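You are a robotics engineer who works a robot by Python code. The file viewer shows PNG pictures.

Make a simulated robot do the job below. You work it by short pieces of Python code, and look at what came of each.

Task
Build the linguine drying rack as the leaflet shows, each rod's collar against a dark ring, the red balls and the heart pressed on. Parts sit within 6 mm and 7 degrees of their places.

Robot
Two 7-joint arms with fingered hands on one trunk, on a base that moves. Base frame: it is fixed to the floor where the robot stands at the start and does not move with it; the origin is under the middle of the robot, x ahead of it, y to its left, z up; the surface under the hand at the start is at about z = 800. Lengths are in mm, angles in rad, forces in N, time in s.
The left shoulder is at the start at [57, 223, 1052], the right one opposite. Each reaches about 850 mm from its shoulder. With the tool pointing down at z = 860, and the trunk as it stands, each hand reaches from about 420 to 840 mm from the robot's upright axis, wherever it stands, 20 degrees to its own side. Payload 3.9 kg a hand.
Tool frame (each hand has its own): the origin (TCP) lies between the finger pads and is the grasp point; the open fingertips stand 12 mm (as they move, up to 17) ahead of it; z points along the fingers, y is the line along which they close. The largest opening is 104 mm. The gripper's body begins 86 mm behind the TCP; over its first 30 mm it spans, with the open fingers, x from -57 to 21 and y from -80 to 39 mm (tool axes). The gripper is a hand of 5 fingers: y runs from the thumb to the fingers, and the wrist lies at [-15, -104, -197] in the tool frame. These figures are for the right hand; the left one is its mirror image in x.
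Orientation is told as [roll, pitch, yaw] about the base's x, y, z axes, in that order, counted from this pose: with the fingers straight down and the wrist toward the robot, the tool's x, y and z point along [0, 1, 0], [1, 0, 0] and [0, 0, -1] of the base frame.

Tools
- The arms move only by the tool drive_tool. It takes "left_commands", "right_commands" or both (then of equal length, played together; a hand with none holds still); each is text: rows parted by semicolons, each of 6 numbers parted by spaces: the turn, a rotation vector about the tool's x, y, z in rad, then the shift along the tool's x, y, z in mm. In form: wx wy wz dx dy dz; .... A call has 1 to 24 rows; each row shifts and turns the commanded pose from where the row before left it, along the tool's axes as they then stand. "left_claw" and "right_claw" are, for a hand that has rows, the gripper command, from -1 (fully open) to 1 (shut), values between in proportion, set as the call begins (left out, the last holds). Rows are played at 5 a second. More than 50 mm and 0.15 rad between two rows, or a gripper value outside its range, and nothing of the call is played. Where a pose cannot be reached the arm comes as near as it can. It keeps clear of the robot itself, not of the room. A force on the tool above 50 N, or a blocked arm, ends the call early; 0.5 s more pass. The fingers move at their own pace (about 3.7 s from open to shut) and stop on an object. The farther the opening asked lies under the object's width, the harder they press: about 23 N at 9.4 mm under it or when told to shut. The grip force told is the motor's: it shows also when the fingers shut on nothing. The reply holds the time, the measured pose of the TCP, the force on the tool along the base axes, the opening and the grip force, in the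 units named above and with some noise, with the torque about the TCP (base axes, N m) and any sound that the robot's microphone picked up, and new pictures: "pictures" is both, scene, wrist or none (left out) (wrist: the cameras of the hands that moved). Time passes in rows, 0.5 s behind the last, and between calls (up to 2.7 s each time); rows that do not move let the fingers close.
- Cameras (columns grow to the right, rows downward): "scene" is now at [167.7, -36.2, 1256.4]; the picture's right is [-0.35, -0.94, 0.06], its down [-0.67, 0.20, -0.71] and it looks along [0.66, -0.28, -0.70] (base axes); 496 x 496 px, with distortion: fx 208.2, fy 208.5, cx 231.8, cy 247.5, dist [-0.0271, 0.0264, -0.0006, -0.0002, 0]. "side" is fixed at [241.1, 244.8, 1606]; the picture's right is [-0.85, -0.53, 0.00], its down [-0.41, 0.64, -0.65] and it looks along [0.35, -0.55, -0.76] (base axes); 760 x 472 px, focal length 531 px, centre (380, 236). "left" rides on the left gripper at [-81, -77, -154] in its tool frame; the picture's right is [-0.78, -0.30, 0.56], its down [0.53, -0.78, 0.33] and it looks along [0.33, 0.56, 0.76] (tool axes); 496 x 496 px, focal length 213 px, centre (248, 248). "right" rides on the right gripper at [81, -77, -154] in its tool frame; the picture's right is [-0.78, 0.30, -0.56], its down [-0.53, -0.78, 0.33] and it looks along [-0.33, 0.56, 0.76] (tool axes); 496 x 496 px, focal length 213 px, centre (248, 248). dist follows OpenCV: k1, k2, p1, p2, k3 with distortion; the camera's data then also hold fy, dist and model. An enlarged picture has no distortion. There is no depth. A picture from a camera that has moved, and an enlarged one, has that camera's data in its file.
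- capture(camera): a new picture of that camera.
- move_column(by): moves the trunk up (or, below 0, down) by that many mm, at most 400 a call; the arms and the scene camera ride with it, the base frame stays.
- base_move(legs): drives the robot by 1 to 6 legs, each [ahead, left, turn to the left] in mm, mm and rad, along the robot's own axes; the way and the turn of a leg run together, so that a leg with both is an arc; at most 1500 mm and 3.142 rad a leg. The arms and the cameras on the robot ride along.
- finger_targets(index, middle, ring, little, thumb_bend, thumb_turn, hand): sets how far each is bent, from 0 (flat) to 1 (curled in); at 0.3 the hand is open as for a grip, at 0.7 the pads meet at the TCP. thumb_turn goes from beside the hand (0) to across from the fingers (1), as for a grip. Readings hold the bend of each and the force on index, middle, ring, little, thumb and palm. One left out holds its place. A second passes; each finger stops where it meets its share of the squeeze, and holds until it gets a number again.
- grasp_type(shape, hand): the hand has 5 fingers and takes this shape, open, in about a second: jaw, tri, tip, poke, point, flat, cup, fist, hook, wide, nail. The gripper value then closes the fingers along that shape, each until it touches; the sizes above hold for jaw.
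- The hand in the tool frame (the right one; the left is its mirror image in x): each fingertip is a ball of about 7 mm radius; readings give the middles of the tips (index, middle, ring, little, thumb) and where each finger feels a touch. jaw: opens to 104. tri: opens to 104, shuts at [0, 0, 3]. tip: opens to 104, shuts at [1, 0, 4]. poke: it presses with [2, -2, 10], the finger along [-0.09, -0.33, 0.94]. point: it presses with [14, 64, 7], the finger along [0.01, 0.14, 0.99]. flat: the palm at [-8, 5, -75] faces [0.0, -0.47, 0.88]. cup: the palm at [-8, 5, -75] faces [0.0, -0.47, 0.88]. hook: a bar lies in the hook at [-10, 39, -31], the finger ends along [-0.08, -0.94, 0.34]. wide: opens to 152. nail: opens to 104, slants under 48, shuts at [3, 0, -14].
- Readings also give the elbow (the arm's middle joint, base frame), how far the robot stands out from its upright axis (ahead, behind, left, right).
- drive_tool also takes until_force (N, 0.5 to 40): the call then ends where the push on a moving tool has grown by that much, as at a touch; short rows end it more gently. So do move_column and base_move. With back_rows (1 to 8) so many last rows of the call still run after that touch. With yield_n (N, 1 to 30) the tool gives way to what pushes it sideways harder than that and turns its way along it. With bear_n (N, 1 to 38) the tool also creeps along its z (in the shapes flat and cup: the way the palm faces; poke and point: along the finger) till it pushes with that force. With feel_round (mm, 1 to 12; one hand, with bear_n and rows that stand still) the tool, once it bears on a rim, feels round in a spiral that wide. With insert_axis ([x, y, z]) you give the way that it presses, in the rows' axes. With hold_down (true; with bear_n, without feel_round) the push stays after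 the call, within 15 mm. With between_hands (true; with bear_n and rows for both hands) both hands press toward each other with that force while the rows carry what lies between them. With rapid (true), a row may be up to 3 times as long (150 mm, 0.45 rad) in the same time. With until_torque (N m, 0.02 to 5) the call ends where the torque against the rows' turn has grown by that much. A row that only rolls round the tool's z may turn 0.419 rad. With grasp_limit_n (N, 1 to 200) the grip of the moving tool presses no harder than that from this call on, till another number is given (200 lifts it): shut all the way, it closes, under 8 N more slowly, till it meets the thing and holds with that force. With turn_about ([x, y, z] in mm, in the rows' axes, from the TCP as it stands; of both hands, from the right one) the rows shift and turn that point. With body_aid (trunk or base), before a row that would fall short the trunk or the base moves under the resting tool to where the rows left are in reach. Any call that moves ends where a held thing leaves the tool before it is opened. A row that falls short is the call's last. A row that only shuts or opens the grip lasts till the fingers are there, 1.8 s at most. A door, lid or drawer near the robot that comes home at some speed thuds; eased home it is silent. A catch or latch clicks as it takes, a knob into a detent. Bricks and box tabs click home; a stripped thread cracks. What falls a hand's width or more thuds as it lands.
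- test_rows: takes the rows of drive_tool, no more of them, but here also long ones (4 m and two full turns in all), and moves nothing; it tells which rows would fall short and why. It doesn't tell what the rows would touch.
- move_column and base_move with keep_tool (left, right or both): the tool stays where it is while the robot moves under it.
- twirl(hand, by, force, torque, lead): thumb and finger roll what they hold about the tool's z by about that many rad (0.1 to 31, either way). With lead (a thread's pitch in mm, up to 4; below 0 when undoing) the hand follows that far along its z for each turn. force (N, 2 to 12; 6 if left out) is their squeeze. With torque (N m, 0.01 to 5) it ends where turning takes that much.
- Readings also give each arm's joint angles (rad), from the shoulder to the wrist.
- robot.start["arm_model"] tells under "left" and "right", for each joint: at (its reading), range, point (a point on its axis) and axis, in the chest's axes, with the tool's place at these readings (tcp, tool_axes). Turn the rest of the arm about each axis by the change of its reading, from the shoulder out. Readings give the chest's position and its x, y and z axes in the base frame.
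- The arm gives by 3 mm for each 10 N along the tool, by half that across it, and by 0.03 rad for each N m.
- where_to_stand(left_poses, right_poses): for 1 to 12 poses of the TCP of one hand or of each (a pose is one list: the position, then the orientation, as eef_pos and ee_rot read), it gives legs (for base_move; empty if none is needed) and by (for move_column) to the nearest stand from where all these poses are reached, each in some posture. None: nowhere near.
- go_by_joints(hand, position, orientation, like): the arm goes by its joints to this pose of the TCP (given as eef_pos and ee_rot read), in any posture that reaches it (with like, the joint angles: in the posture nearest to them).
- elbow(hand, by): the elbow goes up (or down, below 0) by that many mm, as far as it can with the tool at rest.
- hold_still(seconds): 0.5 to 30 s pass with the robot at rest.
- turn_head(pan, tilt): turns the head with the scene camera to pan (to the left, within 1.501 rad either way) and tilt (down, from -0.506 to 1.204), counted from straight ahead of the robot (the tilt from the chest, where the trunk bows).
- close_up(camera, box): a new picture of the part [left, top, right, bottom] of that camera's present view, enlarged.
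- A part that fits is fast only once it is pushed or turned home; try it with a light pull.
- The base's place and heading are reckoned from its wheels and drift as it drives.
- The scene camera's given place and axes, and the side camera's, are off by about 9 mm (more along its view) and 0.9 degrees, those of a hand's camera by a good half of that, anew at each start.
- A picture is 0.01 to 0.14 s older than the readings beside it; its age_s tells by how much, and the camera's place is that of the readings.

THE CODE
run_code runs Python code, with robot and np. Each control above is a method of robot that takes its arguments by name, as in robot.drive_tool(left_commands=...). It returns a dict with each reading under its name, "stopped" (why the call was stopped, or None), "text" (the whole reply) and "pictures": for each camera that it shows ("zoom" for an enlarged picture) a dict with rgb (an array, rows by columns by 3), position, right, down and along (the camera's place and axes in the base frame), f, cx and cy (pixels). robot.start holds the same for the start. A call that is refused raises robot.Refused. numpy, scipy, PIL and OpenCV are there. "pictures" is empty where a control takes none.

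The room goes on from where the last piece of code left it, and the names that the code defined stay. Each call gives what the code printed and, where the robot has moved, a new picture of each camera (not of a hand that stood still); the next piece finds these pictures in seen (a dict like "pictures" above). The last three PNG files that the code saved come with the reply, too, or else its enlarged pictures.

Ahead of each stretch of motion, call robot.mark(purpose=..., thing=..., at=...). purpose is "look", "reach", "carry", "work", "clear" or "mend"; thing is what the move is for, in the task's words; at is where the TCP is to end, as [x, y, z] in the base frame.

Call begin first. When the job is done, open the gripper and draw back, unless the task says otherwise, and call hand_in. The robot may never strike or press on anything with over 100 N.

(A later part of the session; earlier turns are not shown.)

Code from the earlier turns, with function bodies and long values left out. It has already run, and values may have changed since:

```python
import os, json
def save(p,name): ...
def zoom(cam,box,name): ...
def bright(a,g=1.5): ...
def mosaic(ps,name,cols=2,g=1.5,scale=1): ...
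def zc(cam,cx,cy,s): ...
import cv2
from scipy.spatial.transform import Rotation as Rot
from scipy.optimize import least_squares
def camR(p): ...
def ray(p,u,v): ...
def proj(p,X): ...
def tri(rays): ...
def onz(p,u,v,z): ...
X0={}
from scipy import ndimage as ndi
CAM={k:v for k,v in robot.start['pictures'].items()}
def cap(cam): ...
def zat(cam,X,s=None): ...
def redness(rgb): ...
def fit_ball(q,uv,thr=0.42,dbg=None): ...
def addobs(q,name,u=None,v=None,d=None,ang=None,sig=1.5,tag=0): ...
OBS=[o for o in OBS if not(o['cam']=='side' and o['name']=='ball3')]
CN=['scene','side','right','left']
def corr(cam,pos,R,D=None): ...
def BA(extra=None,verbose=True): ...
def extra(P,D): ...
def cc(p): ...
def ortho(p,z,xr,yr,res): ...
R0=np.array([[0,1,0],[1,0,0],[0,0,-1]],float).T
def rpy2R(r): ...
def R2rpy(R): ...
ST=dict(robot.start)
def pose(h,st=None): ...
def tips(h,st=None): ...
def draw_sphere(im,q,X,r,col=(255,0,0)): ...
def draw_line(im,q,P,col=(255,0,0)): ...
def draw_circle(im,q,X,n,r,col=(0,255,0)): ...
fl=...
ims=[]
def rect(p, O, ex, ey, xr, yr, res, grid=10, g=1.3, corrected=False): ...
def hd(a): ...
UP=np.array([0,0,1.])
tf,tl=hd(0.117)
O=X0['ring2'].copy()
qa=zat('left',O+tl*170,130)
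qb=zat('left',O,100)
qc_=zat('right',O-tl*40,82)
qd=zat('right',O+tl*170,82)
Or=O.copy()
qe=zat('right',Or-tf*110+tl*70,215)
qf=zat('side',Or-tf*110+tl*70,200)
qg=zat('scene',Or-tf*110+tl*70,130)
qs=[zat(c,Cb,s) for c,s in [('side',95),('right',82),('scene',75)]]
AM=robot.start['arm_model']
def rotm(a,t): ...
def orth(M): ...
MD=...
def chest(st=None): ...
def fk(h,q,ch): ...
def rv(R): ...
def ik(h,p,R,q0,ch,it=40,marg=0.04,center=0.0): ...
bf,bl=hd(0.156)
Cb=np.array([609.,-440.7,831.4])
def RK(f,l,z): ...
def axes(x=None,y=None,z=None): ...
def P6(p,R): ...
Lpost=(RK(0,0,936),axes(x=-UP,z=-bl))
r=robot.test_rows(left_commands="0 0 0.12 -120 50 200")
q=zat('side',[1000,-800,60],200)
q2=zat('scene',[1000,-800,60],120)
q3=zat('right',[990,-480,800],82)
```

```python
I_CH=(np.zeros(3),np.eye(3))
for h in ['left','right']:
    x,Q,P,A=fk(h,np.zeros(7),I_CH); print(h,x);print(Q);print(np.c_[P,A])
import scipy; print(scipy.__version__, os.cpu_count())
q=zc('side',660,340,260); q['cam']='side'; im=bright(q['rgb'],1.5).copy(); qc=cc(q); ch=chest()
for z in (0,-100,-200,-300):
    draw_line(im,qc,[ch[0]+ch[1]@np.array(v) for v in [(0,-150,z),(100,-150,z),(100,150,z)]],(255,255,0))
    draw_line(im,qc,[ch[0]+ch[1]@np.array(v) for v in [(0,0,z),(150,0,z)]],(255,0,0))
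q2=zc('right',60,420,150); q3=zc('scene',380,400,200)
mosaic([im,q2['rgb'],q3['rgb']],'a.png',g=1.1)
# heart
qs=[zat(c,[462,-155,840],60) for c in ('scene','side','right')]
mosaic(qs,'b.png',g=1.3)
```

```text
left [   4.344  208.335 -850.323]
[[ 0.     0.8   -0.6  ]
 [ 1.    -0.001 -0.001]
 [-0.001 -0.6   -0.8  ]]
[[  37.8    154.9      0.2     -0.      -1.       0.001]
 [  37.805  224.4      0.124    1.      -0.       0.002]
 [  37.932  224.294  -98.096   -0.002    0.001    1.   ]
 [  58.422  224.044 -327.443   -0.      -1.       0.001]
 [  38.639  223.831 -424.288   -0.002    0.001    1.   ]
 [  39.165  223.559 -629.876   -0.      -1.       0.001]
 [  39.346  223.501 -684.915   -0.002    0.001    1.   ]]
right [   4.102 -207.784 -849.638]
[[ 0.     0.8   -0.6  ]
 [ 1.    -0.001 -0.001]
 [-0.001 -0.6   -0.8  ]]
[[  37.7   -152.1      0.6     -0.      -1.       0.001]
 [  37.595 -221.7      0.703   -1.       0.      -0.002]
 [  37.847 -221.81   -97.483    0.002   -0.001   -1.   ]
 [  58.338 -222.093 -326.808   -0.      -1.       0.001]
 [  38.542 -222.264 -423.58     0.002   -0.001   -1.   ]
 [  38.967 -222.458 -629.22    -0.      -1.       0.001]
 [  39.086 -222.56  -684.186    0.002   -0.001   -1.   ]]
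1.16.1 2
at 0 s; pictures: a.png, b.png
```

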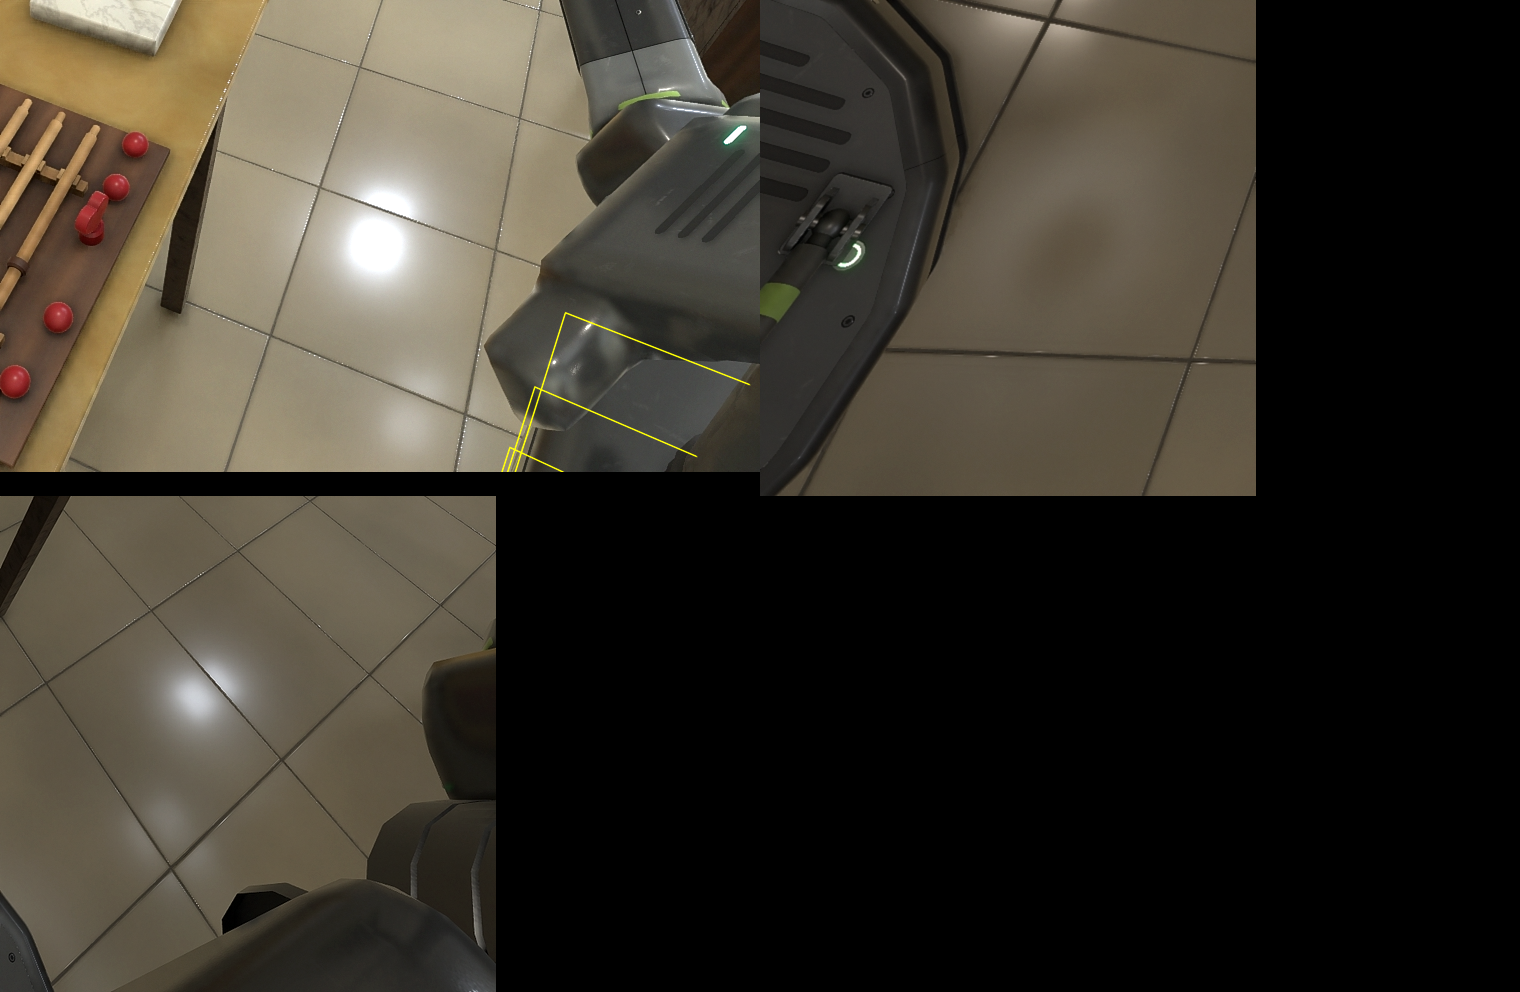

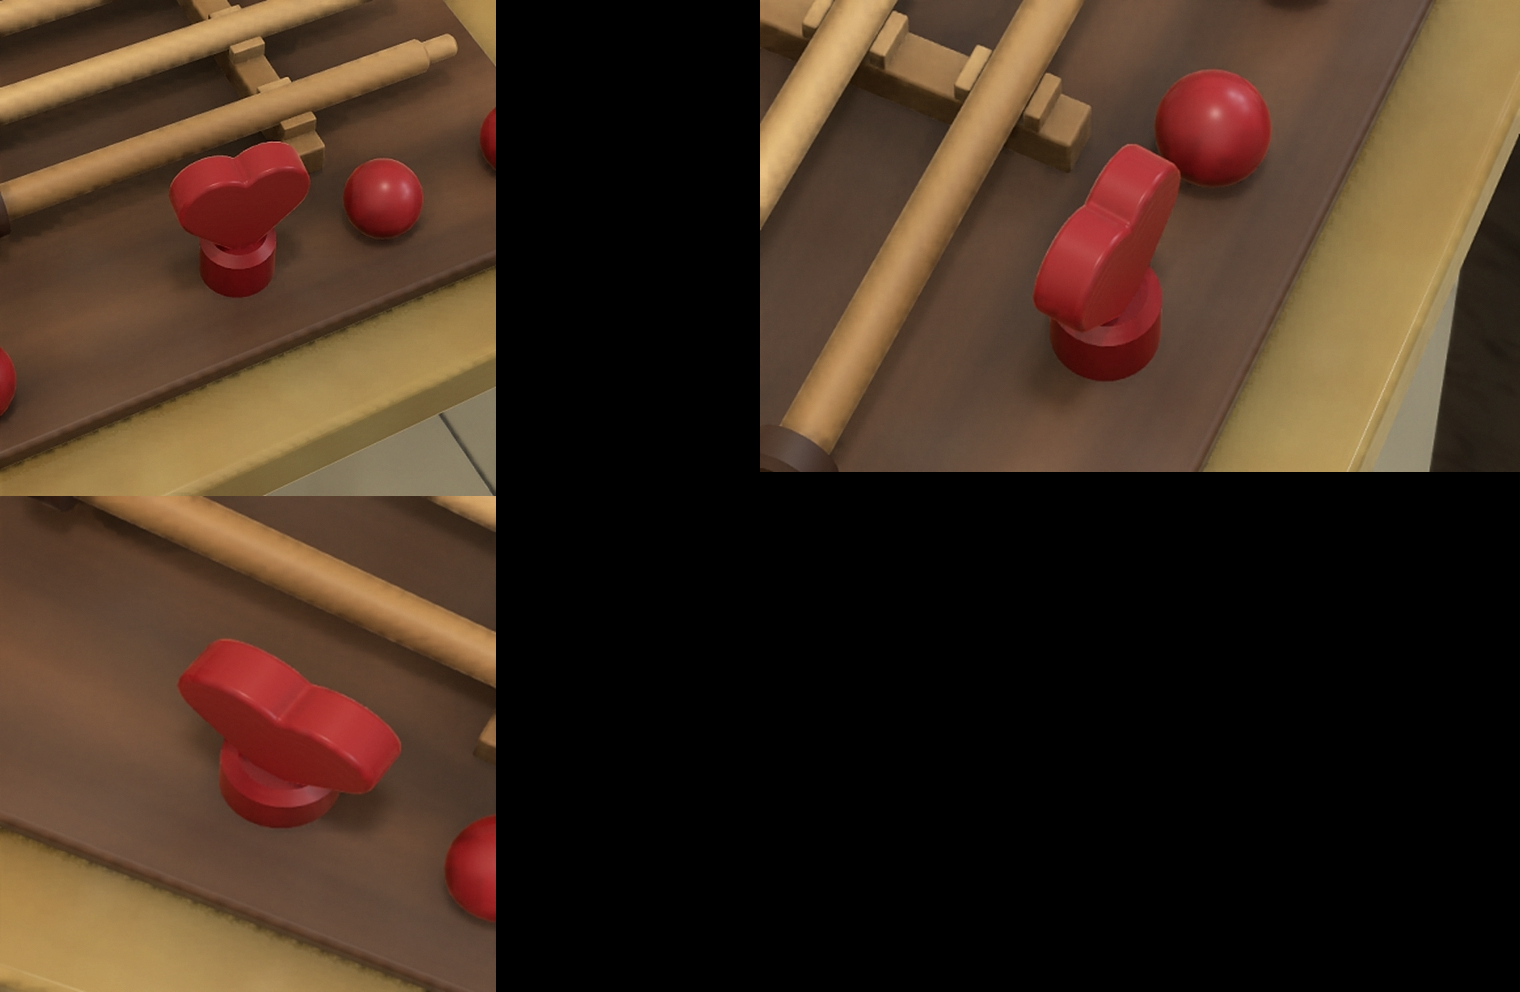

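```python
RT0=np.array([[0,0.8,-0.6],[1,0,0],[0,-0.6,-0.8]])
SG={'left':1,'right':-1}
PSI=np.radians(np.arange(-30,151,6.))
def aik(h,p,R,ch,psi=PSI):
    s=SG[h]; pc=(p-ch[0])@ch[1]; Rc=ch[1].T@R; R7=Rc@RT0.T
    W=pc-R7@np.array([-35,-15*s,-220.4]); S=np.array([37.8,223*s,0]); d=W-S; L=np.linalg.norm(d)
    a=np.hypot(20,327.5);b=np.hypot(20,302.4); c=(L*L-a*a-b*b)/(2*a*b)
    if abs(c)>=1: return None
    q4=np.arccos(c)+np.arctan2(20,327.5)+np.arctan2(20,302.4)
    Re=rotm([0,-1,0],q4); e0=np.array([20,0,-327.5]); w0=e0+Re@np.array([-20,0,-302.4])
    u0=w0/np.linalg.norm(w0); v0=e0-u0*(e0@u0); v0/=np.linalg.norm(v0); F0=np.stack([u0,v0,np.cross(u0,v0)],1)
    u=d/L; dn=np.array([0,0,-1.]); dn=dn-u*(dn@u); dn/=np.linalg.norm(dn); out=s*np.cross(u,dn)
    v=np.cos(psi)[:,None]*dn+np.sin(psi)[:,None]*out
    F=np.stack([np.broadcast_to(u,v.shape),v,np.cross(u,v)],2); Rs=F@F0.T
    q2=np.arcsin(np.clip(-Rs[:,1,2],-1,1))*s; q1=-np.arctan2(Rs[:,0,2],Rs[:,2,2]); q3=np.arctan2(Rs[:,1,0],Rs[:,1,1])*s
    Rw=np.transpose(Rs@Re,(0,2,1))@R7
    be=np.arccos(np.clip(Rw[:,2,2],-1,1)); al=np.arctan2(Rw[:,1,2],Rw[:,0,2]); ga=np.arctan2(Rw[:,2,1],-Rw[:,2,0])
    wr=lambda x:(x+np.pi)%(2*np.pi)-np.pi
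    Qa=np.stack([q1,q2,q3,np.full_like(q1,q4),s*al,-be,s*ga],1); Qb=Qa.copy(); Qb[:,4]=wr(Qa[:,4]+np.pi);Qb[:,5]=be;Qb[:,6]=wr(Qa[:,6]+np.pi)
    E=(S+Rs@e0)@ch[1].T+ch[0]
    return np.stack([Qa,Qb]),E,ch[1]@W+ch[0],ch[1]@S+ch[0]
def jmarg(h,Q):
    r=MD[h]['rng'].copy(); r[3,0]=0.35; return np.minimum(Q-r[:,0],r[:,1]-Q).min(-1)
for h in ['left','right']:
    Q,E,W,S=aik(h,*pose(h),chest()); k=np.argmin(np.linalg.norm(E-ST[h+'_elbow'],axis=1)); print(h,np.degrees(PSI[k]),Q[:,k],ST[h+'_joint angles'])
# everything below in the rack frame (f,l,z)
def stand(f,l,a,up=0,bow=0.168):
    Rz=rotm([0,0,1],a); return np.array([f,l,1056.5+up])+Rz@np.array([20.,0,0]),Rz@rotm([0,1,0],bow)
def hand_sph(h):
    S=np.array([[6,12,3,8],[-11,12,3,8],[-27,13,0,8],[-42,14,-12,8],[0,-13,3,9],[8,32,-30,13],[-15,32,-30,14],[-44,28,-38,13],[0,-35,-35,13],[0,-50,-75,18],[0,10,-85,24],[-36,10,-85,24],[-2,-40,-115,28],[-32,-35,-115,28],[-15,-72,-155,40],[-15,-104,-197,54],[84,-83,-162,27],[35,-95,-165,14]],float)
    if h=='left': S[:,0]*=-1
    return S
HS={h:hand_sph(h) for h in SG}
def boxd(P,lo,hi):
    d=np.maximum(np.array(lo)-P,P-np.array(hi)); return np.linalg.norm(np.maximum(d,0),axis=-1)+np.minimum(d.max(-1),0)
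def segd(P,a,b):
    a=np.array(a,float);b=np.array(b,float); t=np.clip(((P-a)@(b-a))/((b-a)@(b-a)),0,1); return np.linalg.norm(P-a-t[...,None]*(b-a),axis=-1)
RODZ=[981.4,1011.4,1041.4,1071.4]; RODD=[np.array(v,float) for v in [(1,0,0),(0,-1,0),(-1,0,0),(0,1,0)]]
LU=np.array([142,0,267.]);LU/=np.linalg.norm(LU); LN=np.array([-LU[2],0,LU[0]])
def envd(P,nrod=0,post=True,detail=False):
    D={'wall':378-P[...,0],'table':boxd(P,(-168,-105,760),(378,1400,801)),'tray':boxd(P,(-125,190,800),(130,520,836)),'heart':boxd(P,(-115,275,800),(-90,325,865)),'base':boxd(P,(-74,-74,800),(74,74,832)),
       'valve':boxd(P,(-60,560,800),(140,760,880))}
    r=P-np.array([187,0,801.]); Lf=np.stack([r@LU,r[...,1],r@LN],-1)
    D['leaf']=np.minimum(boxd(Lf,(0,37,-40),(303,460,0)),boxd(Lf,(0,560,-40),(303,1000,0)))
    if post: D['post']=boxd(P,(-16,-16,830),(16,16,1111))
    for i in range(nrod): D['rod%d'%(i+1)]=segd(P,RODD[i]*-148+[0,0,RODZ[i]],RODD[i]*158+[0,0,RODZ[i]])-8
    return D if detail else np.min(list(D.values()),0)
def selfd(P,ch):
    c=(P-ch[0])@ch[1]
    return np.minimum(boxd(c,(-80,-110,-400),(80,110,40))-35,segd(c,(0,0,230),(60,0,230))-85)
def armpts(S,E,W):
    t=np.array([0.35,0.7,1.0])[:,None]; t2=np.array([0.25,0.5,0.75])[:,None]
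    return np.concatenate([S+t*(E[:,None]-S),E[:,None]+t2*(W-E[:,None])],1),np.array([55,52,58,45,40,40.])
def evalpose(h,p,R,ch,nrod=0,post=True,other=None):
    # score for each wrist branch and swivel: >0 is fine (1 = 0.2 rad / 40 mm to spare)
    a=aik(h,p,R,ch)
    if a is None: return np.full((2,len(PSI)),-9.),None
    Q,E,W,S=a; m=jmarg(h,Q)/0.2
    AP,ar=armpts(S,E,W); c=(envd(AP,nrod,post)-ar).min(1); c=np.minimum(c,(selfd(AP[:,1:],ch)-ar[1:]).min(1))
    H=HS[h][10:]; HP=p+H[:,:3]@R.T; hc=min((envd(HP,nrod,post)-H[:,3]+[30,30,30,30,10,0,10,10]).min(),(selfd(HP,ch)-H[:,3]).min())
    if other is not None:
        c=np.minimum(c,(np.linalg.norm(AP[:,:,None]-other[:,:3],axis=-1)-ar[:,None]-other[:,3]).min((1,2)))
        hc=min(hc,(np.linalg.norm(HP[:,None]-other[:,:3],axis=-1)-H[:,3:]-other[:,3]).min())
    return np.minimum(m,np.minimum(c,hc)/40),Q
F_,L_=np.array([1.,0,0]),np.array([0,1.,0])
def rodR(d,phi,h='left'):
    # tool x against the rod's way; phi rolls the wrist from the thumb side (0) to above (-0.49)
    return axes(x=-d,z=-UP)@rotm([1,0,0],-phi)
def task(h,ps,R,ch,br=None,**k):
    sc=np.min([evalpose(h,p,R,ch,**k)[0].max(1) for p in ps],0); return sc.max() if br is None else sc[br]
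PH=np.radians(np.arange(-90,91,15))
def evalstand(f,l,a,up,br=0):
    ch=stand(f,l,a,up); out={}
    for i in range(4):
        ps=[np.array([0,0,RODZ[i]])-RODD[i]*s for s in (215,41)]
        sc=[task('left',ps,rodR(RODD[i],ph),ch,br,nrod=i) for ph in PH]; k=int(np.argmax(sc)); out['rod%d'%(i+1)]=(round(float(sc[k]),1),int(round(np.degrees(PH[k]))))
    for n,ff in (('pickN',-52),('pickF',62)):
        out[n]=(round(float(task('left',[np.array([ff,389,z]) for z in (829,880)],rodR(-L_,0),ch,br)),1),0)
    out['post']=(round(float(task('left',[np.array([0,0,960.])],axes(x=-UP,z=-L_),ch,br,post=False)),1),0)
    out['hold']=(round(float(task('right',[np.array([0,0,910.])],axes(x=UP,z=L_),ch,1,post=False)),1),0)
    out['tail']=(round(float(selfd(np.array([-325,0,981.]),ch)/40),1),0)
    return out
import time; t0=time.time(); res=[]
for f in (-420,-470,-520):
  for l in (0,70,140,210):
    for a in (-0.75,-0.5,-0.25):
      for up in (0,100,200):
        o=evalstand(f,l,a,up); res.append((min(v[0] for v in o.values()),(f,l,a,up),o))
res.sort(key=lambda r:-r[0])
for r in res[:14]: print(r)
print(time.time()-t0)
```

```text
left 48.00000000000001 [[ 1.614  0.216 -0.695  1.446  0.669 -1.949  0.693]
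 [ 1.614  0.216 -0.695  1.446 -2.473  1.949 -2.448]] [1.592, 0.197, -0.654, 1.459, 0.625, -1.974, 0.67]
right 48.00000000000001 [[ 1.88   1.105 -0.74   2.035  1.534 -2.001  0.828]
 [ 1.88   1.105 -0.74   2.035 -1.607  2.001 -2.314]] [1.862, 1.103, -0.714, 2.049, -1.607, 2.012, -2.302]
(0.8, (-470, 0, -0.5, 200), {'rod1': (0.8, 0), 'rod2': (1.5, -60), 'rod3': (1.6, -45), 'rod4': (1.6, -45), 'pickN': (1.7, 0), 'pickF': (2.1, 0), 'post': (1.4, 0), 'hold': (1.2, 0), 'tail': (0.9, 0)})
(0.8, (-470, 70, -0.75, 200), {'rod1': (0.8, 0), 'rod2': (1.1, -45), 'rod3': (1.8, -60), 'rod4': (1.6, -45), 'pickN': (1.1, 0), 'pickF': (2.1, 0), 'post': (1.4, 0), 'hold': (1.2, 0), 'tail': (1.6, 0)})
(0.7, (-420, 70, -0.75, 200), {'rod1': (0.8, 0), 'rod2': (1.1, -45), 'rod3': (1.7, -60), 'rod4': (1.4, -30), 'pickN': (0.7, 0), 'pickF': (1.7, 0), 'post': (1.4, 0), 'hold': (1.2, 0), 'tail': (0.7, 0)})
(0.7, (-470, 70, -0.5, 200), {'rod1': (0.7, 0), 'rod2': (1.7, -60), 'rod3': (1.3, 45), 'rod4': (1.8, -60), 'pickN': (0.9, 0), 'pickF': (2.1, 0), 'post': (1.4, 0), 'hold': (1.2, 0), 'tail': (1.7, 0)})
(0.6, (-520, 70, -0.5, 0), {'rod1': (0.6, 0), 'rod2': (0.9, -30), 'rod3': (1.3, 45), 'rod4': (1.7, -60), 'pickN': (0.6, 0), 'pickF': (2.1, 0), 'post': (0.8, 0), 'hold': (1.2, 0), 'tail': (2.0, 0)})
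(0.5, (-420, 70, -0.5, 200), {'rod1': (0.8, 0), 'rod2': (1.7, -60), 'rod3': (1.6, -45), 'rod4': (1.7, -60), 'pickN': (0.5, 0), 'pickF': (1.6, 0), 'post': (1.4, 0), 'hold': (1.2, 0), 'tail': (0.7, 0)})
(0.5, (-520, 0, -0.5, 0), {'rod1': (0.5, 0), 'rod2': (0.8, 0), 'rod3': (1.3, 45), 'rod4': (1.8, -60), 'pickN': (1.4, 0), 'pickF': (2.1, 0), 'post': (0.8, 0), 'hold': (1.2, 0), 'tail': (1.2, 0)})
(0.5, (-520, 70, -0.75, 100), {'rod1': (0.5, -15), 'rod2': (0.8, -15), 'rod3': (1.3, 45), 'rod4': (1.8, -60), 'pickN': (0.8, 0), 'pickF': (2.1, 0), 'post': (1.2, 0), 'hold': (1.2, 0), 'tail': (2.1, 0)})
(0.4, (-470, 0, -0.75, 200), {'rod1': (0.8, 15), 'rod2': (0.9, -30), 'rod3': (1.7, -60), 'rod4': (1.4, -30), 'pickN': (1.4, 0), 'pickF': (2.1, 0), 'post': (1.4, 0), 'hold': (1.0, 0), 'tail': (0.4, 0)})
(0.4, (-470, 0, -0.5, 100), {'rod1': (0.4, 0), 'rod2': (0.8, -15), 'rod3': (1.6, -45), 'rod4': (1.6, -45), 'pickN': (1.0, 0), 'pickF': (2.1, 0), 'post': (1.1, 0), 'hold': (1.2, 0), 'tail': (0.5, 0)})
(0.4, (-470, 0, -0.25, 0), {'rod1': (0.5, 0), 'rod2': (1.2, -45), 'rod3': (1.3, 45), 'rod4': (1.3, -60), 'pickN': (0.9, 0), 'pickF': (2.1, 0), 'post': (0.7, 0), 'hold': (1.2, 0), 'tail': (0.4, 0)})
(0.3, (-420, 70, -0.25, 200), {'rod1': (0.7, -15), 'rod2': (1.7, -60), 'rod3': (1.3, 45), 'rod4': (0.3, -45), 'pickN': (0.6, 0), 'pickF': (2.0, 0), 'post': (1.4, 0), 'hold': (1.2, 0), 'tail': (0.5, 0)})
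(0.3, (-470, 70, -0.75, 100), {'rod1': (0.8, 0), 'rod2': (0.4, 90), 'rod3': (1.6, -45), 'rod4': (1.6, -45), 'pickN': (0.3, 0), 'pickF': (1.6, 0), 'post': (0.6, 0), 'hold': (1.2, 0), 'tail': (1.2, 0)})
(0.3, (-470, 140, -0.75, 200), {'rod1': (0.8, 0), 'rod2': (1.7, -60), 'rod3': (1.6, -45), 'rod4': (1.8, -60), 'pickN': (0.3, 0), 'pickF': (1.6, 0), 'post': (1.4, 0), 'hold': (1.2, 0), 'tail': (2.8, 0)})
5.755823373794556
at 0 s; pictures: none, as the robot has not moved
```

```python
from scipy.interpolate import CubicSpline, PchipInterpolator
from scipy.spatial.transform import RotationSpline
CMD={h:pose(h) for h in SG}
KNOWN=set(robot.start.keys())
def upd(r):
    for k,v in r.items():
        if k not in('pictures',): ST[k]=v
    return r
def brief(r,hs=('left',)):
    print('t',r.get('clock'),'stopped:',r['stopped'],{k:v for k,v in r.items() if k not in KNOWN})
    for h in hs:
        p,R=pose(h,r); print(' ',h,'pos',p,'rpy',np.array(r[h+'_ee_rot']),'err',(p-CMD[h][0]).round(1),rv(R@CMD[h][1].T).round(3),'F',r[h+'_force'],'T',r[h+'_torque'],'w',r[h+'_grip_width'],'gf',r[h+'_grip_force'],'ff',r[h+'_finger forces'])
        print('    q',r[h+'_joint angles'],'elbow',r[h+'_elbow'],'chest',r['chest position'])
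def path(start,wps,step=35,astep=0.12,ease=True,n=None):
    W=[start]+list(wps); P=np.array([w[0] for w in W],float); Rs=Rot.from_matrix(np.array([w[1] for w in W]))
    d=np.maximum(np.maximum(np.linalg.norm(np.diff(P,axis=0),axis=1)/step,(Rs[:-1].inv()*Rs[1:]).magnitude()/astep),1e-3); t=np.r_[0,np.cumsum(d)]
    fp=PchipInterpolator(t,P); fr=RotationSpline(t,Rs)
    tt=np.linspace(0,t[-1],400); pp=fp(tt); rr=fr(tt)
    s=np.r_[0,np.cumsum(np.maximum(np.linalg.norm(np.diff(pp,axis=0),axis=1)/step,(rr[:-1].inv()*rr[1:]).magnitude()/astep)+1e-9)]
    if n is None: n=int(np.ceil(s[-1]+(1.6 if ease and s[-1]>1.5 else 0)))
    w=np.ones(max(n,1))
    if ease and n>=4: w[0]=0.5;w[-2]=0.65;w[-1]=0.3
    u=np.interp(np.cumsum(w)/w.sum()*s[-1],s,tt)
    return [(fp(x),fr(x).as_matrix()) for x in u]
def rows(start,ps):
    out=[];p,R=start
    for q,Q in ps:
        out.append(' '.join('%.5f'%v for v in Rot.from_matrix(R.T@Q).as_rotvec())+' '+' '.join('%.3f'%v for v in R.T@(q-p))); p,R=q,Q
    return '; '.join(out)
def play(left=None,right=None,show=True,**kw):
    PS={h:list(p) for h,p in (('left',left),('right',right)) if p is not None}; n=max(len(p) for p in PS.values())
    for h in PS: PS[h]+= [PS[h][-1]]*(n-len(PS[h]))
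    nc=int(np.ceil(n/24)); m=int(np.ceil(n/nc))
    for i in range(0,n,m):
        r=upd(robot.drive_tool(**{h+'_commands':rows(CMD[h],PS[h][i:i+m]) for h in PS},**kw))
        for h in PS: CMD[h]=PS[h][min(i+m,n)-1]
        if r['stopped']: break
    if show: brief(r,PS.keys())
    if r['stopped'] or any(k in kw for k in('bear_n','yield_n')):
        for h in PS: CMD[h]=pose(h)
    return r
def test(h,ps,start=None):
    k=int(np.ceil(len(ps)/24)); qs=ps[k-1::k]
    if qs[-1] is not ps[-1]: qs=qs+[ps[-1]]
    r=robot.test_rows(**{h+'_commands':rows(start or CMD[h],qs[-24:])}); print(r['text'].split('\n'+h+' fingertips')[0]); return 'every row is in reach' in r['text']
def still(h,n): return [CMD[h]]*n
def mark(p,t,at): robot.mark(purpose=p,thing=t,at=[float(v) for v in at])
print('cabinet corner',onz(cc(CAM['side']),703,178,0),onz(cc(CAM['side']),735,255,0))
Gp=O+tl*58; Gp[2]=842.5; Rg=axes(x=tl,z=-UP)
ps=path(CMD['left'],[(Gp+UP*55,Rg)])
if test('left',ps):
    mark('reach','post',Gp); r=play(left=ps,left_claw=0.0)
    print(r['left_fingertips'])
```

```text
cabinet corner [  -49.892 -1978.8       0.   ] [ -241.427 -1584.181     0.   ]
every row is in reach
t 3.0 stopped: None {"left joints allow a turn about the tool's z of": [1.396, -0.524]}
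  left pos [665.9 -71.9 900.8] rpy [ 0.003 -0.007  0.113] err [-1.5  1.5  3.3] [ 0.004 -0.007 -0.004] F [-0.3, 0.0, -0.4] T [0.01, 0.02, 0.03] w 51.6 gf 0.1 ff [0.0, 0.0, 0.1, 0.1, 0.1, 0.0]
    q [1.682, -0.098, -1.274, 0.935, 0.764, -1.473, 1.082] elbow [381.6, 171.8, 1039.0] chest [21.4, -1.8, 1058.2]
[[-6.0, 33.1, 4.3], [10.2, 32.8, 2.8], [26.6, 33.7, -0.5], [42.0, 36.7, -12.9], [0.0, -34.0, 2.5]]
at 3 s; pictures: scene, left, side
```

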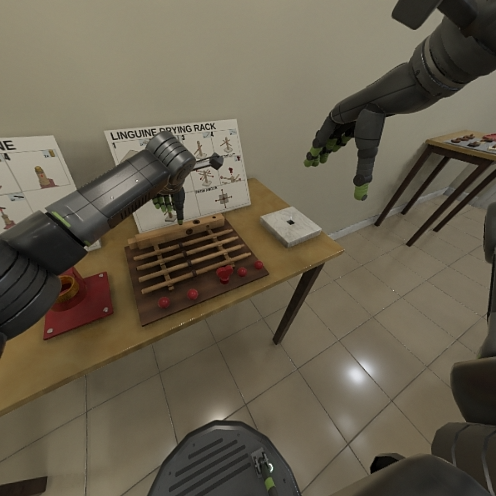

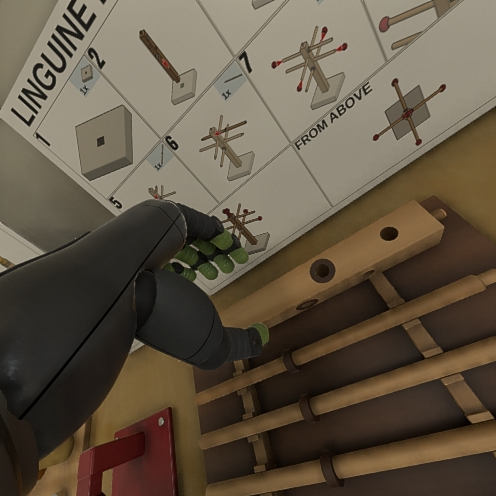

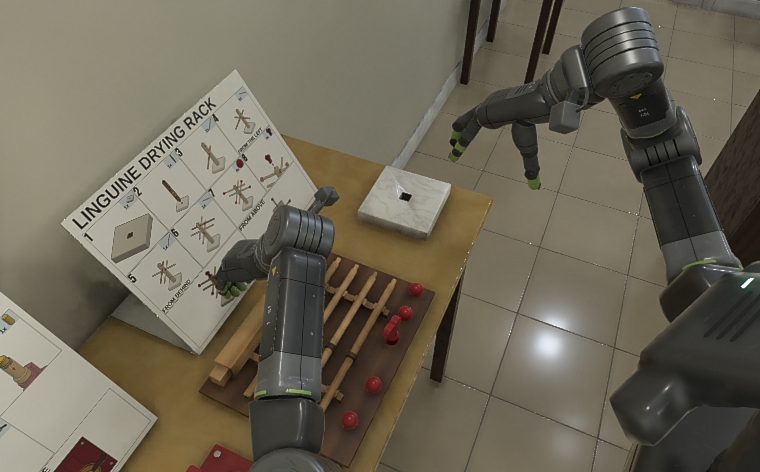

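```python
r=robot.capture(camera='left'); print(r.keys()); print(r['text'][:400])
ps_=[cap('left') for _ in range(4)]
for p in ps_: print(p['position'],p['along'])
for c in CN: cap(c)
def sample(g,uv): return ndi.map_coordinates(g,[uv[...,1]-0.5,uv[...,0]-0.5],order=1,mode='nearest')
def fit_disc(q,X,n,rad,win=3.0,sign=1):
    # dark disc on a lighter plane: returns its centre on that plane and its radius
    qc=cc(q); g=ndi.gaussian_filter(np.asarray(q['rgb']).astype(float)[...,:2].mean(2),1.0)
    n=np.asarray(n,float);a=np.cross(n,[0.1,0.2,1]);a/=np.linalg.norm(a);b=np.cross(n,a); X=X.copy()
    t=np.linspace(0,2*np.pi,72,endpoint=False); dirs=np.cos(t)[:,None]*a+np.sin(t)[:,None]*b
    for w in (win,win/2,0.8):
        s=np.linspace(-w,w,81); I=sample(g,proj(qc,X+dirs[:,None]*(rad+s)[None,:,None])); dI=sign*np.gradient(I,axis=1); e=s[dI.argmax(1)]
        A=np.c_[np.cos(t),np.sin(t),np.ones(72)]; sol=least_squares(lambda x:A@x-e,np.zeros(3),loss='cauchy',f_scale=0.2).x
        X=X+sol[0]*a+sol[1]*b; rad+=sol[2]
    return X,rad,np.median(np.abs(A@sol-e))
ims=[]
for n,nn,rad in [('ring2',UP,11.5),('hole4',UP,6.2),('ring1',-tf,11.5),('hole3',-tf,6.2)]:
    q=zat('left',X0[n],70); X,rr,e=fit_disc(q,X0[n],nn,rad); print(n,X-X0[n],rr,e)
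    im=bright(q['rgb']).copy(); draw_circle(im,cc(q),X0[n],nn,rad,(255,0,0)); draw_circle(im,cc(q),X,nn,rr); ims.append(im)
    if e<0.15: addobs(q,n,*proj(cc(q),X),sig=0.7,tag=3)
mosaic(ims,'a.png',g=1)
```

```text
dict_keys(['stopped', 'text', 'taken', 'pictures'])
taken
[ 598.6 -163.3 1054.2] [ 0.519  0.396 -0.757]
[ 598.6 -163.3 1054.2] [ 0.519  0.396 -0.757]
[ 598.6 -163.3 1054.2] [ 0.519  0.396 -0.757]
[ 598.6 -163.3 1054.2] [ 0.519  0.396 -0.757]
ring2 [1.044 0.607 0.   ] 11.558795240926326 0.023093258447343445
hole4 [ 0.6   -0.159  0.   ] 6.339944314259829 0.0216008521463012
ring1 [ 0.045 -0.384  2.708] 11.65769149859613 0.2031287412294387
hole3 [-0.015  0.129  3.235] 6.038365221913829 0.18297086999471662
at 3 s; pictures: a.png
```

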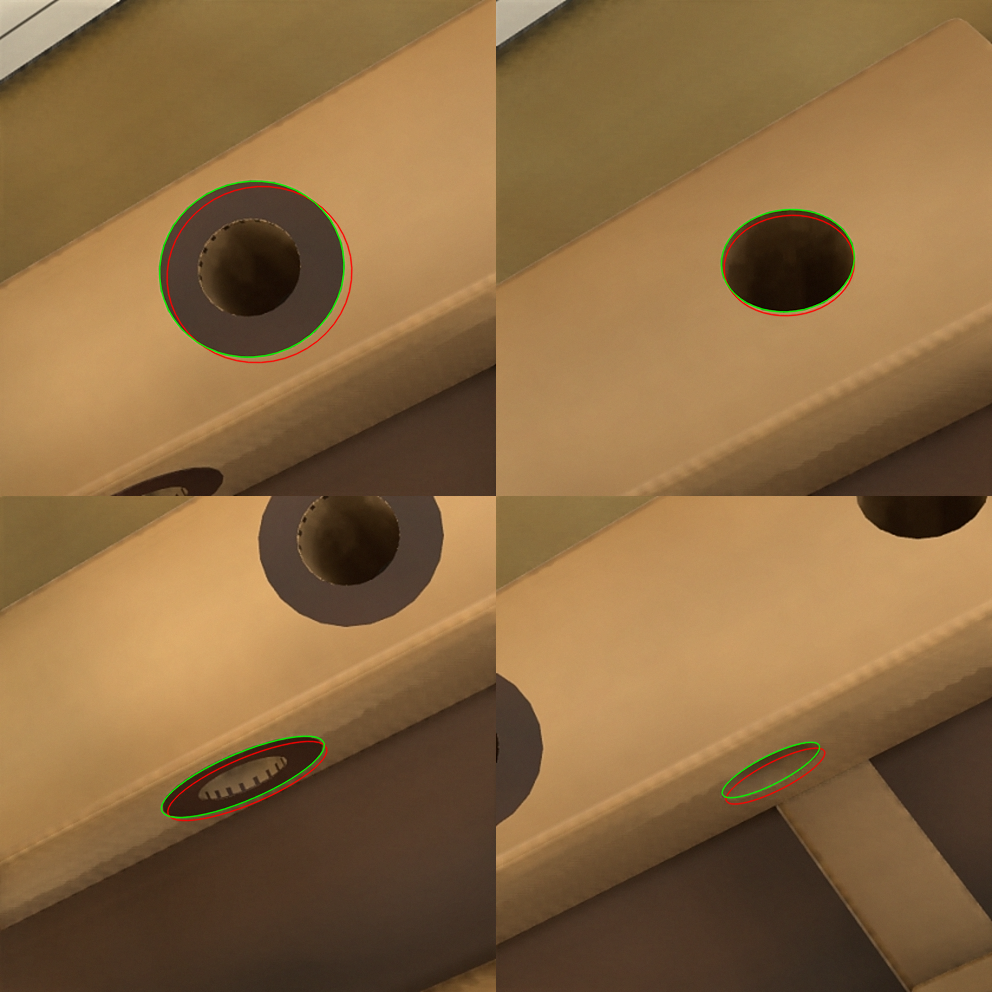

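```python
s=BA(extra); print(X0['ring2'],X0['hole4'])
O=X0['ring2'].copy()
def sync(*hs):
    for h in hs: CMD[h]=pose(h)
sync('left')
Gp=O+tl*58; Gp[2]=O[2]-16+1.0
r=play(left=path(CMD['left'],[(Gp,Rg)],step=20))
r=play(left=still('left',4),left_claw=1.0)
print(r['left_fingertips']); print(r['text'])
```

```text
cost 14.311405628108293 rb 12.58946740653173
scene [-1.684  3.137 -5.226 -7.189  1.294  8.757]
side [ 1.357 -2.473 -0.81   4.18  -1.6   -2.515]
right [-0.172 -1.012 -7.421  6.848 -4.95   2.682]
left [ 2.703 -0.495 12.492  3.853  0.924 -9.513]
[ 674.481 -130.442  855.47 ] [ 681.47  -189.847  855.391]
t 4.5 stopped: None {"left joints allow a turn about the tool's z of": [1.396, -0.524]}
  left pos [669.7 -72.5 839.2] rpy [-0.003  0.006  0.123] err [ 2.   0.3 -1.3] [-0.004  0.006  0.006] F [-0.2, -0.2, 0.4] T [0.02, 0.03, 0.03] w 51.6 gf 0.0 ff [0.0, 0.0, 0.1, 0.0, 0.0, 0.0]
    q [1.684, -0.086, -1.518, 0.913, 0.908, -1.314, 1.194] elbow [379.9, 174.2, 1037.0] chest [21.0, -1.7, 1058.7]
t 6.5 stopped: None {'left_mean force': [0.2, 0.04, 0.14], 'left_touch': [[-7.0, 14.9, 3.2], [11.5, 14.2, 4.1], [27.6, 12.4, 0.2], [41.6, 11.7, -12.0], [-1.3, -18.3, 2.7]], 'right_mean force': [0.07, -0.15, -0.04], "left joints allow a turn about the tool's z of": [1.396, -0.524]}
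  left pos [670.1 -72.7 839.3] rpy [-0.003  0.006  0.122] err [ 2.4  0.1 -1.2] [-0.004  0.006  0.005] F [-0.6, -0.8, 0.0] T [0.03, -0.02, -0.03] w 22.7 gf 23.0 ff [12.6, 5.3, 2.4, 1.0, 21.2, 0.0]
    q [1.684, -0.086, -1.517, 0.911, 0.908, -1.314, 1.192] elbow [379.9, 174.2, 1037.0] chest [21.3, -1.7, 1058.6]
[[-5.7, 19.1, 3.9], [11.5, 19.3, 4.5], [27.3, 18.0, -0.4], [43.3, 16.5, -11.6], [-1.0, -21.7, 3.3]]
clock: 6.5
left_eef_pos: [670.1, -72.7, 839.3]
left_ee_rot: [-0.003, 0.006, 0.122]
left_force: [-0.6, -0.8, 0.0]
left_mean force: [0.2, 0.04, 0.14]
left_torque: [0.03, -0.02, -0.03]
left_grip_width: 22.7
left_grip_force: 23.0
left_shape: jaw
left_bend: [0.61, 0.61, 0.62, 0.64, 0.58, 1.0]
left_finger forces: [12.6, 5.3, 2.4, 1.0, 21.2, 0.0]
left_fingertips: [[-5.7, 19.1, 3.9], [11.5, 19.3, 4.5], [27.3, 18.0, -0.4], [43.3, 16.5, -11.6], [-1.0, -21.7, 3.3]]
left_touch: [[-7.0, 14.9, 3.2], [11.5, 14.2, 4.1], [27.6, 12.4, 0.2], [41.6, 11.7, -12.0], [-1.3, -18.3, 2.7]]
left_joint angles: [1.684, -0.086, -1.517, 0.911, 0.908, -1.314, 1.192]
left_elbow: [379.9, 174.2, 1037.0]
right_eef_pos: [402.5, -306.4, 1110.1]
right_ee_rot: [0.002, 0.003, 0.001]
right_force: [-1.1, 0.2, 0.8]
right_mean force: [0.07, -0.15, -0.04]
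right_torque: [0.0, 0.0, 0.0]
right_grip_width: 103.9
right_grip_force: 0.0
right_shape: jaw
right_bend: [0.3, 0.3, 0.3, 0.3, 0.3, 0.97]
right_finger forces: [0.0, 0.1, 0.1, 0.0, 0.1, 0.1]
right_fingertips: [[5.9, 57.6, 2.8], [-11.4, 59.1, 4.9], [-28.2, 58.9, 0.0], [-42.7, 56.8, -19.6], [-0.4, -58.5, 2.2]]
right_joint angles: [1.861, 1.101, -0.716, 2.051, -1.607, 2.012, -2.3]
right_elbow: [213.1, -509.1, 1088.4]
left joints allow a turn about the tool's z of: [1.396, -0.524]
trunk travel left (down, up): [-176.0, 216.0]
robot x, y, heading: [0.9, -0.2, -0.002]
stands out: [725.0, 423.0, 280.0, 590.0]
chest position: [21.3, -1.7, 1058.6]
chest axes: [[0.9861, 0.0004, -0.1664], [-0.0001, 1.0, 0.002], [0.1664, -0.0019, 0.9861]]
head pan, tilt: [-0.358, 0.616]
at 7 s; pictures: scene, left, side
```

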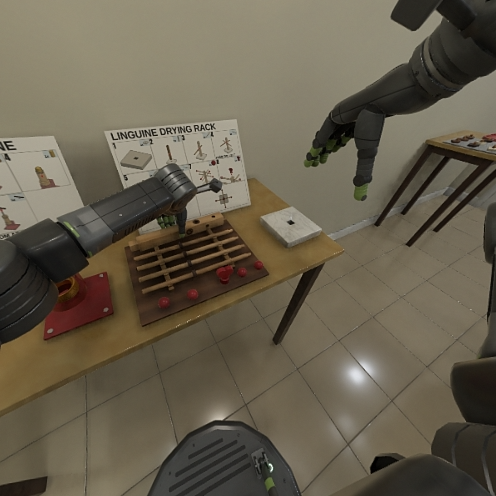

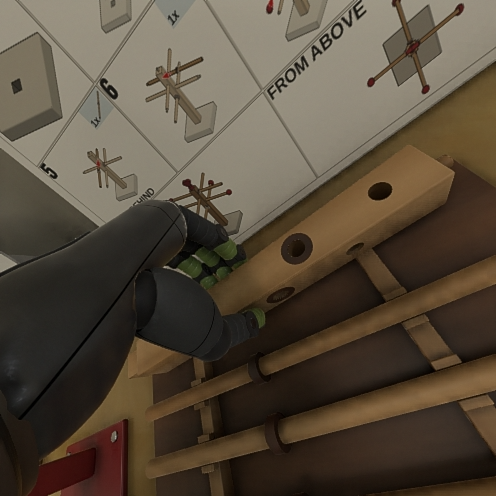

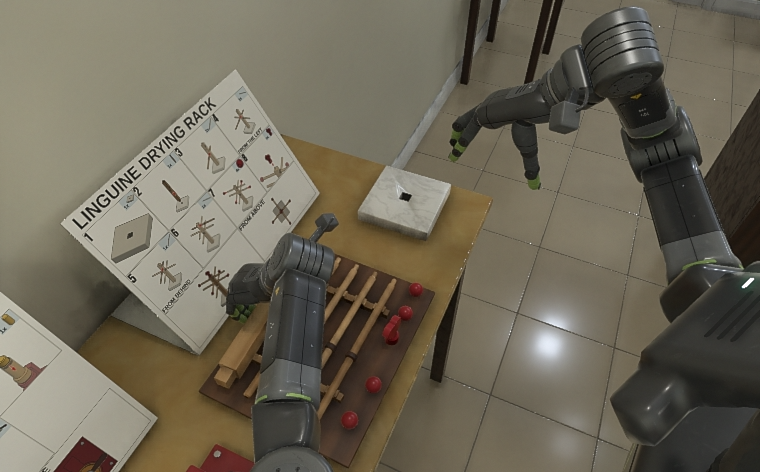

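```python
mark('carry','post',RK(0,0,831.4+122))
r=upd(robot.move_column(by=190)); brief(r,('left','right')); print(r['chest axes'],r['trunk travel left (down, up)'],r['stands out'],r['left_touch'])
sync('left','right')
```

```text
t 9.4 stopped: None {'left_touch': [[-7.0, 14.8, 3.3], [9.5, 14.1, 4.0], [26.3, 13.0, -0.1], [42.0, 12.4, -12.4], [-1.5, -17.6, 2.2]]}
  left pos [ 669.3  -74.9 1028.6] rpy [-0.001  0.004  0.123] err [  1.6  -2.1 188.1] [-0.001  0.004  0.006] F [-0.2, -0.6, -2.0] T [-0.01, 0.0, -0.01] w 22.6 gf 22.8 ff [12.4, 5.4, 2.7, 1.8, 22.2, 0.1]
    q [1.381, -0.33, -0.874, 0.438, 0.344, -1.234, 0.826] elbow [312.0, 103.7, 1206.9] chest [-26.2, -2.5, 1250.8]
  right pos [ 401.6 -305.8 1298.7] rpy [ 0.    -0.001 -0.001] err [ -1.    0.5 188.9] [ 0.    -0.002 -0.002] F [0.6, 0.4, 0.2] T [0.03, -0.01, 0.0] w 103.9 gf 0.0 ff [0.1, 0.1, 0.0, 0.0, 0.0, 0.1]
    q [1.648, 1.038, -0.754, 1.951, -1.733, 1.953, -2.377] elbow [186.2, -499.4, 1276.6] chest [-26.2, -2.5, 1250.8]
[[1.0, 0.0, -0.0054], [0.0, 1.0, 0.0024], [0.0054, -0.0024, 1.0]] [-366.0, 26.0] [725.0, 322.0, 290.0, 581.0] [[-7.0, 14.8, 3.3], [9.5, 14.1, 4.0], [26.3, 13.0, -0.1], [42.0, 12.4, -12.4], [-1.5, -17.6, 2.2]]
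at 9 s; pictures: scene, right, left, side
```

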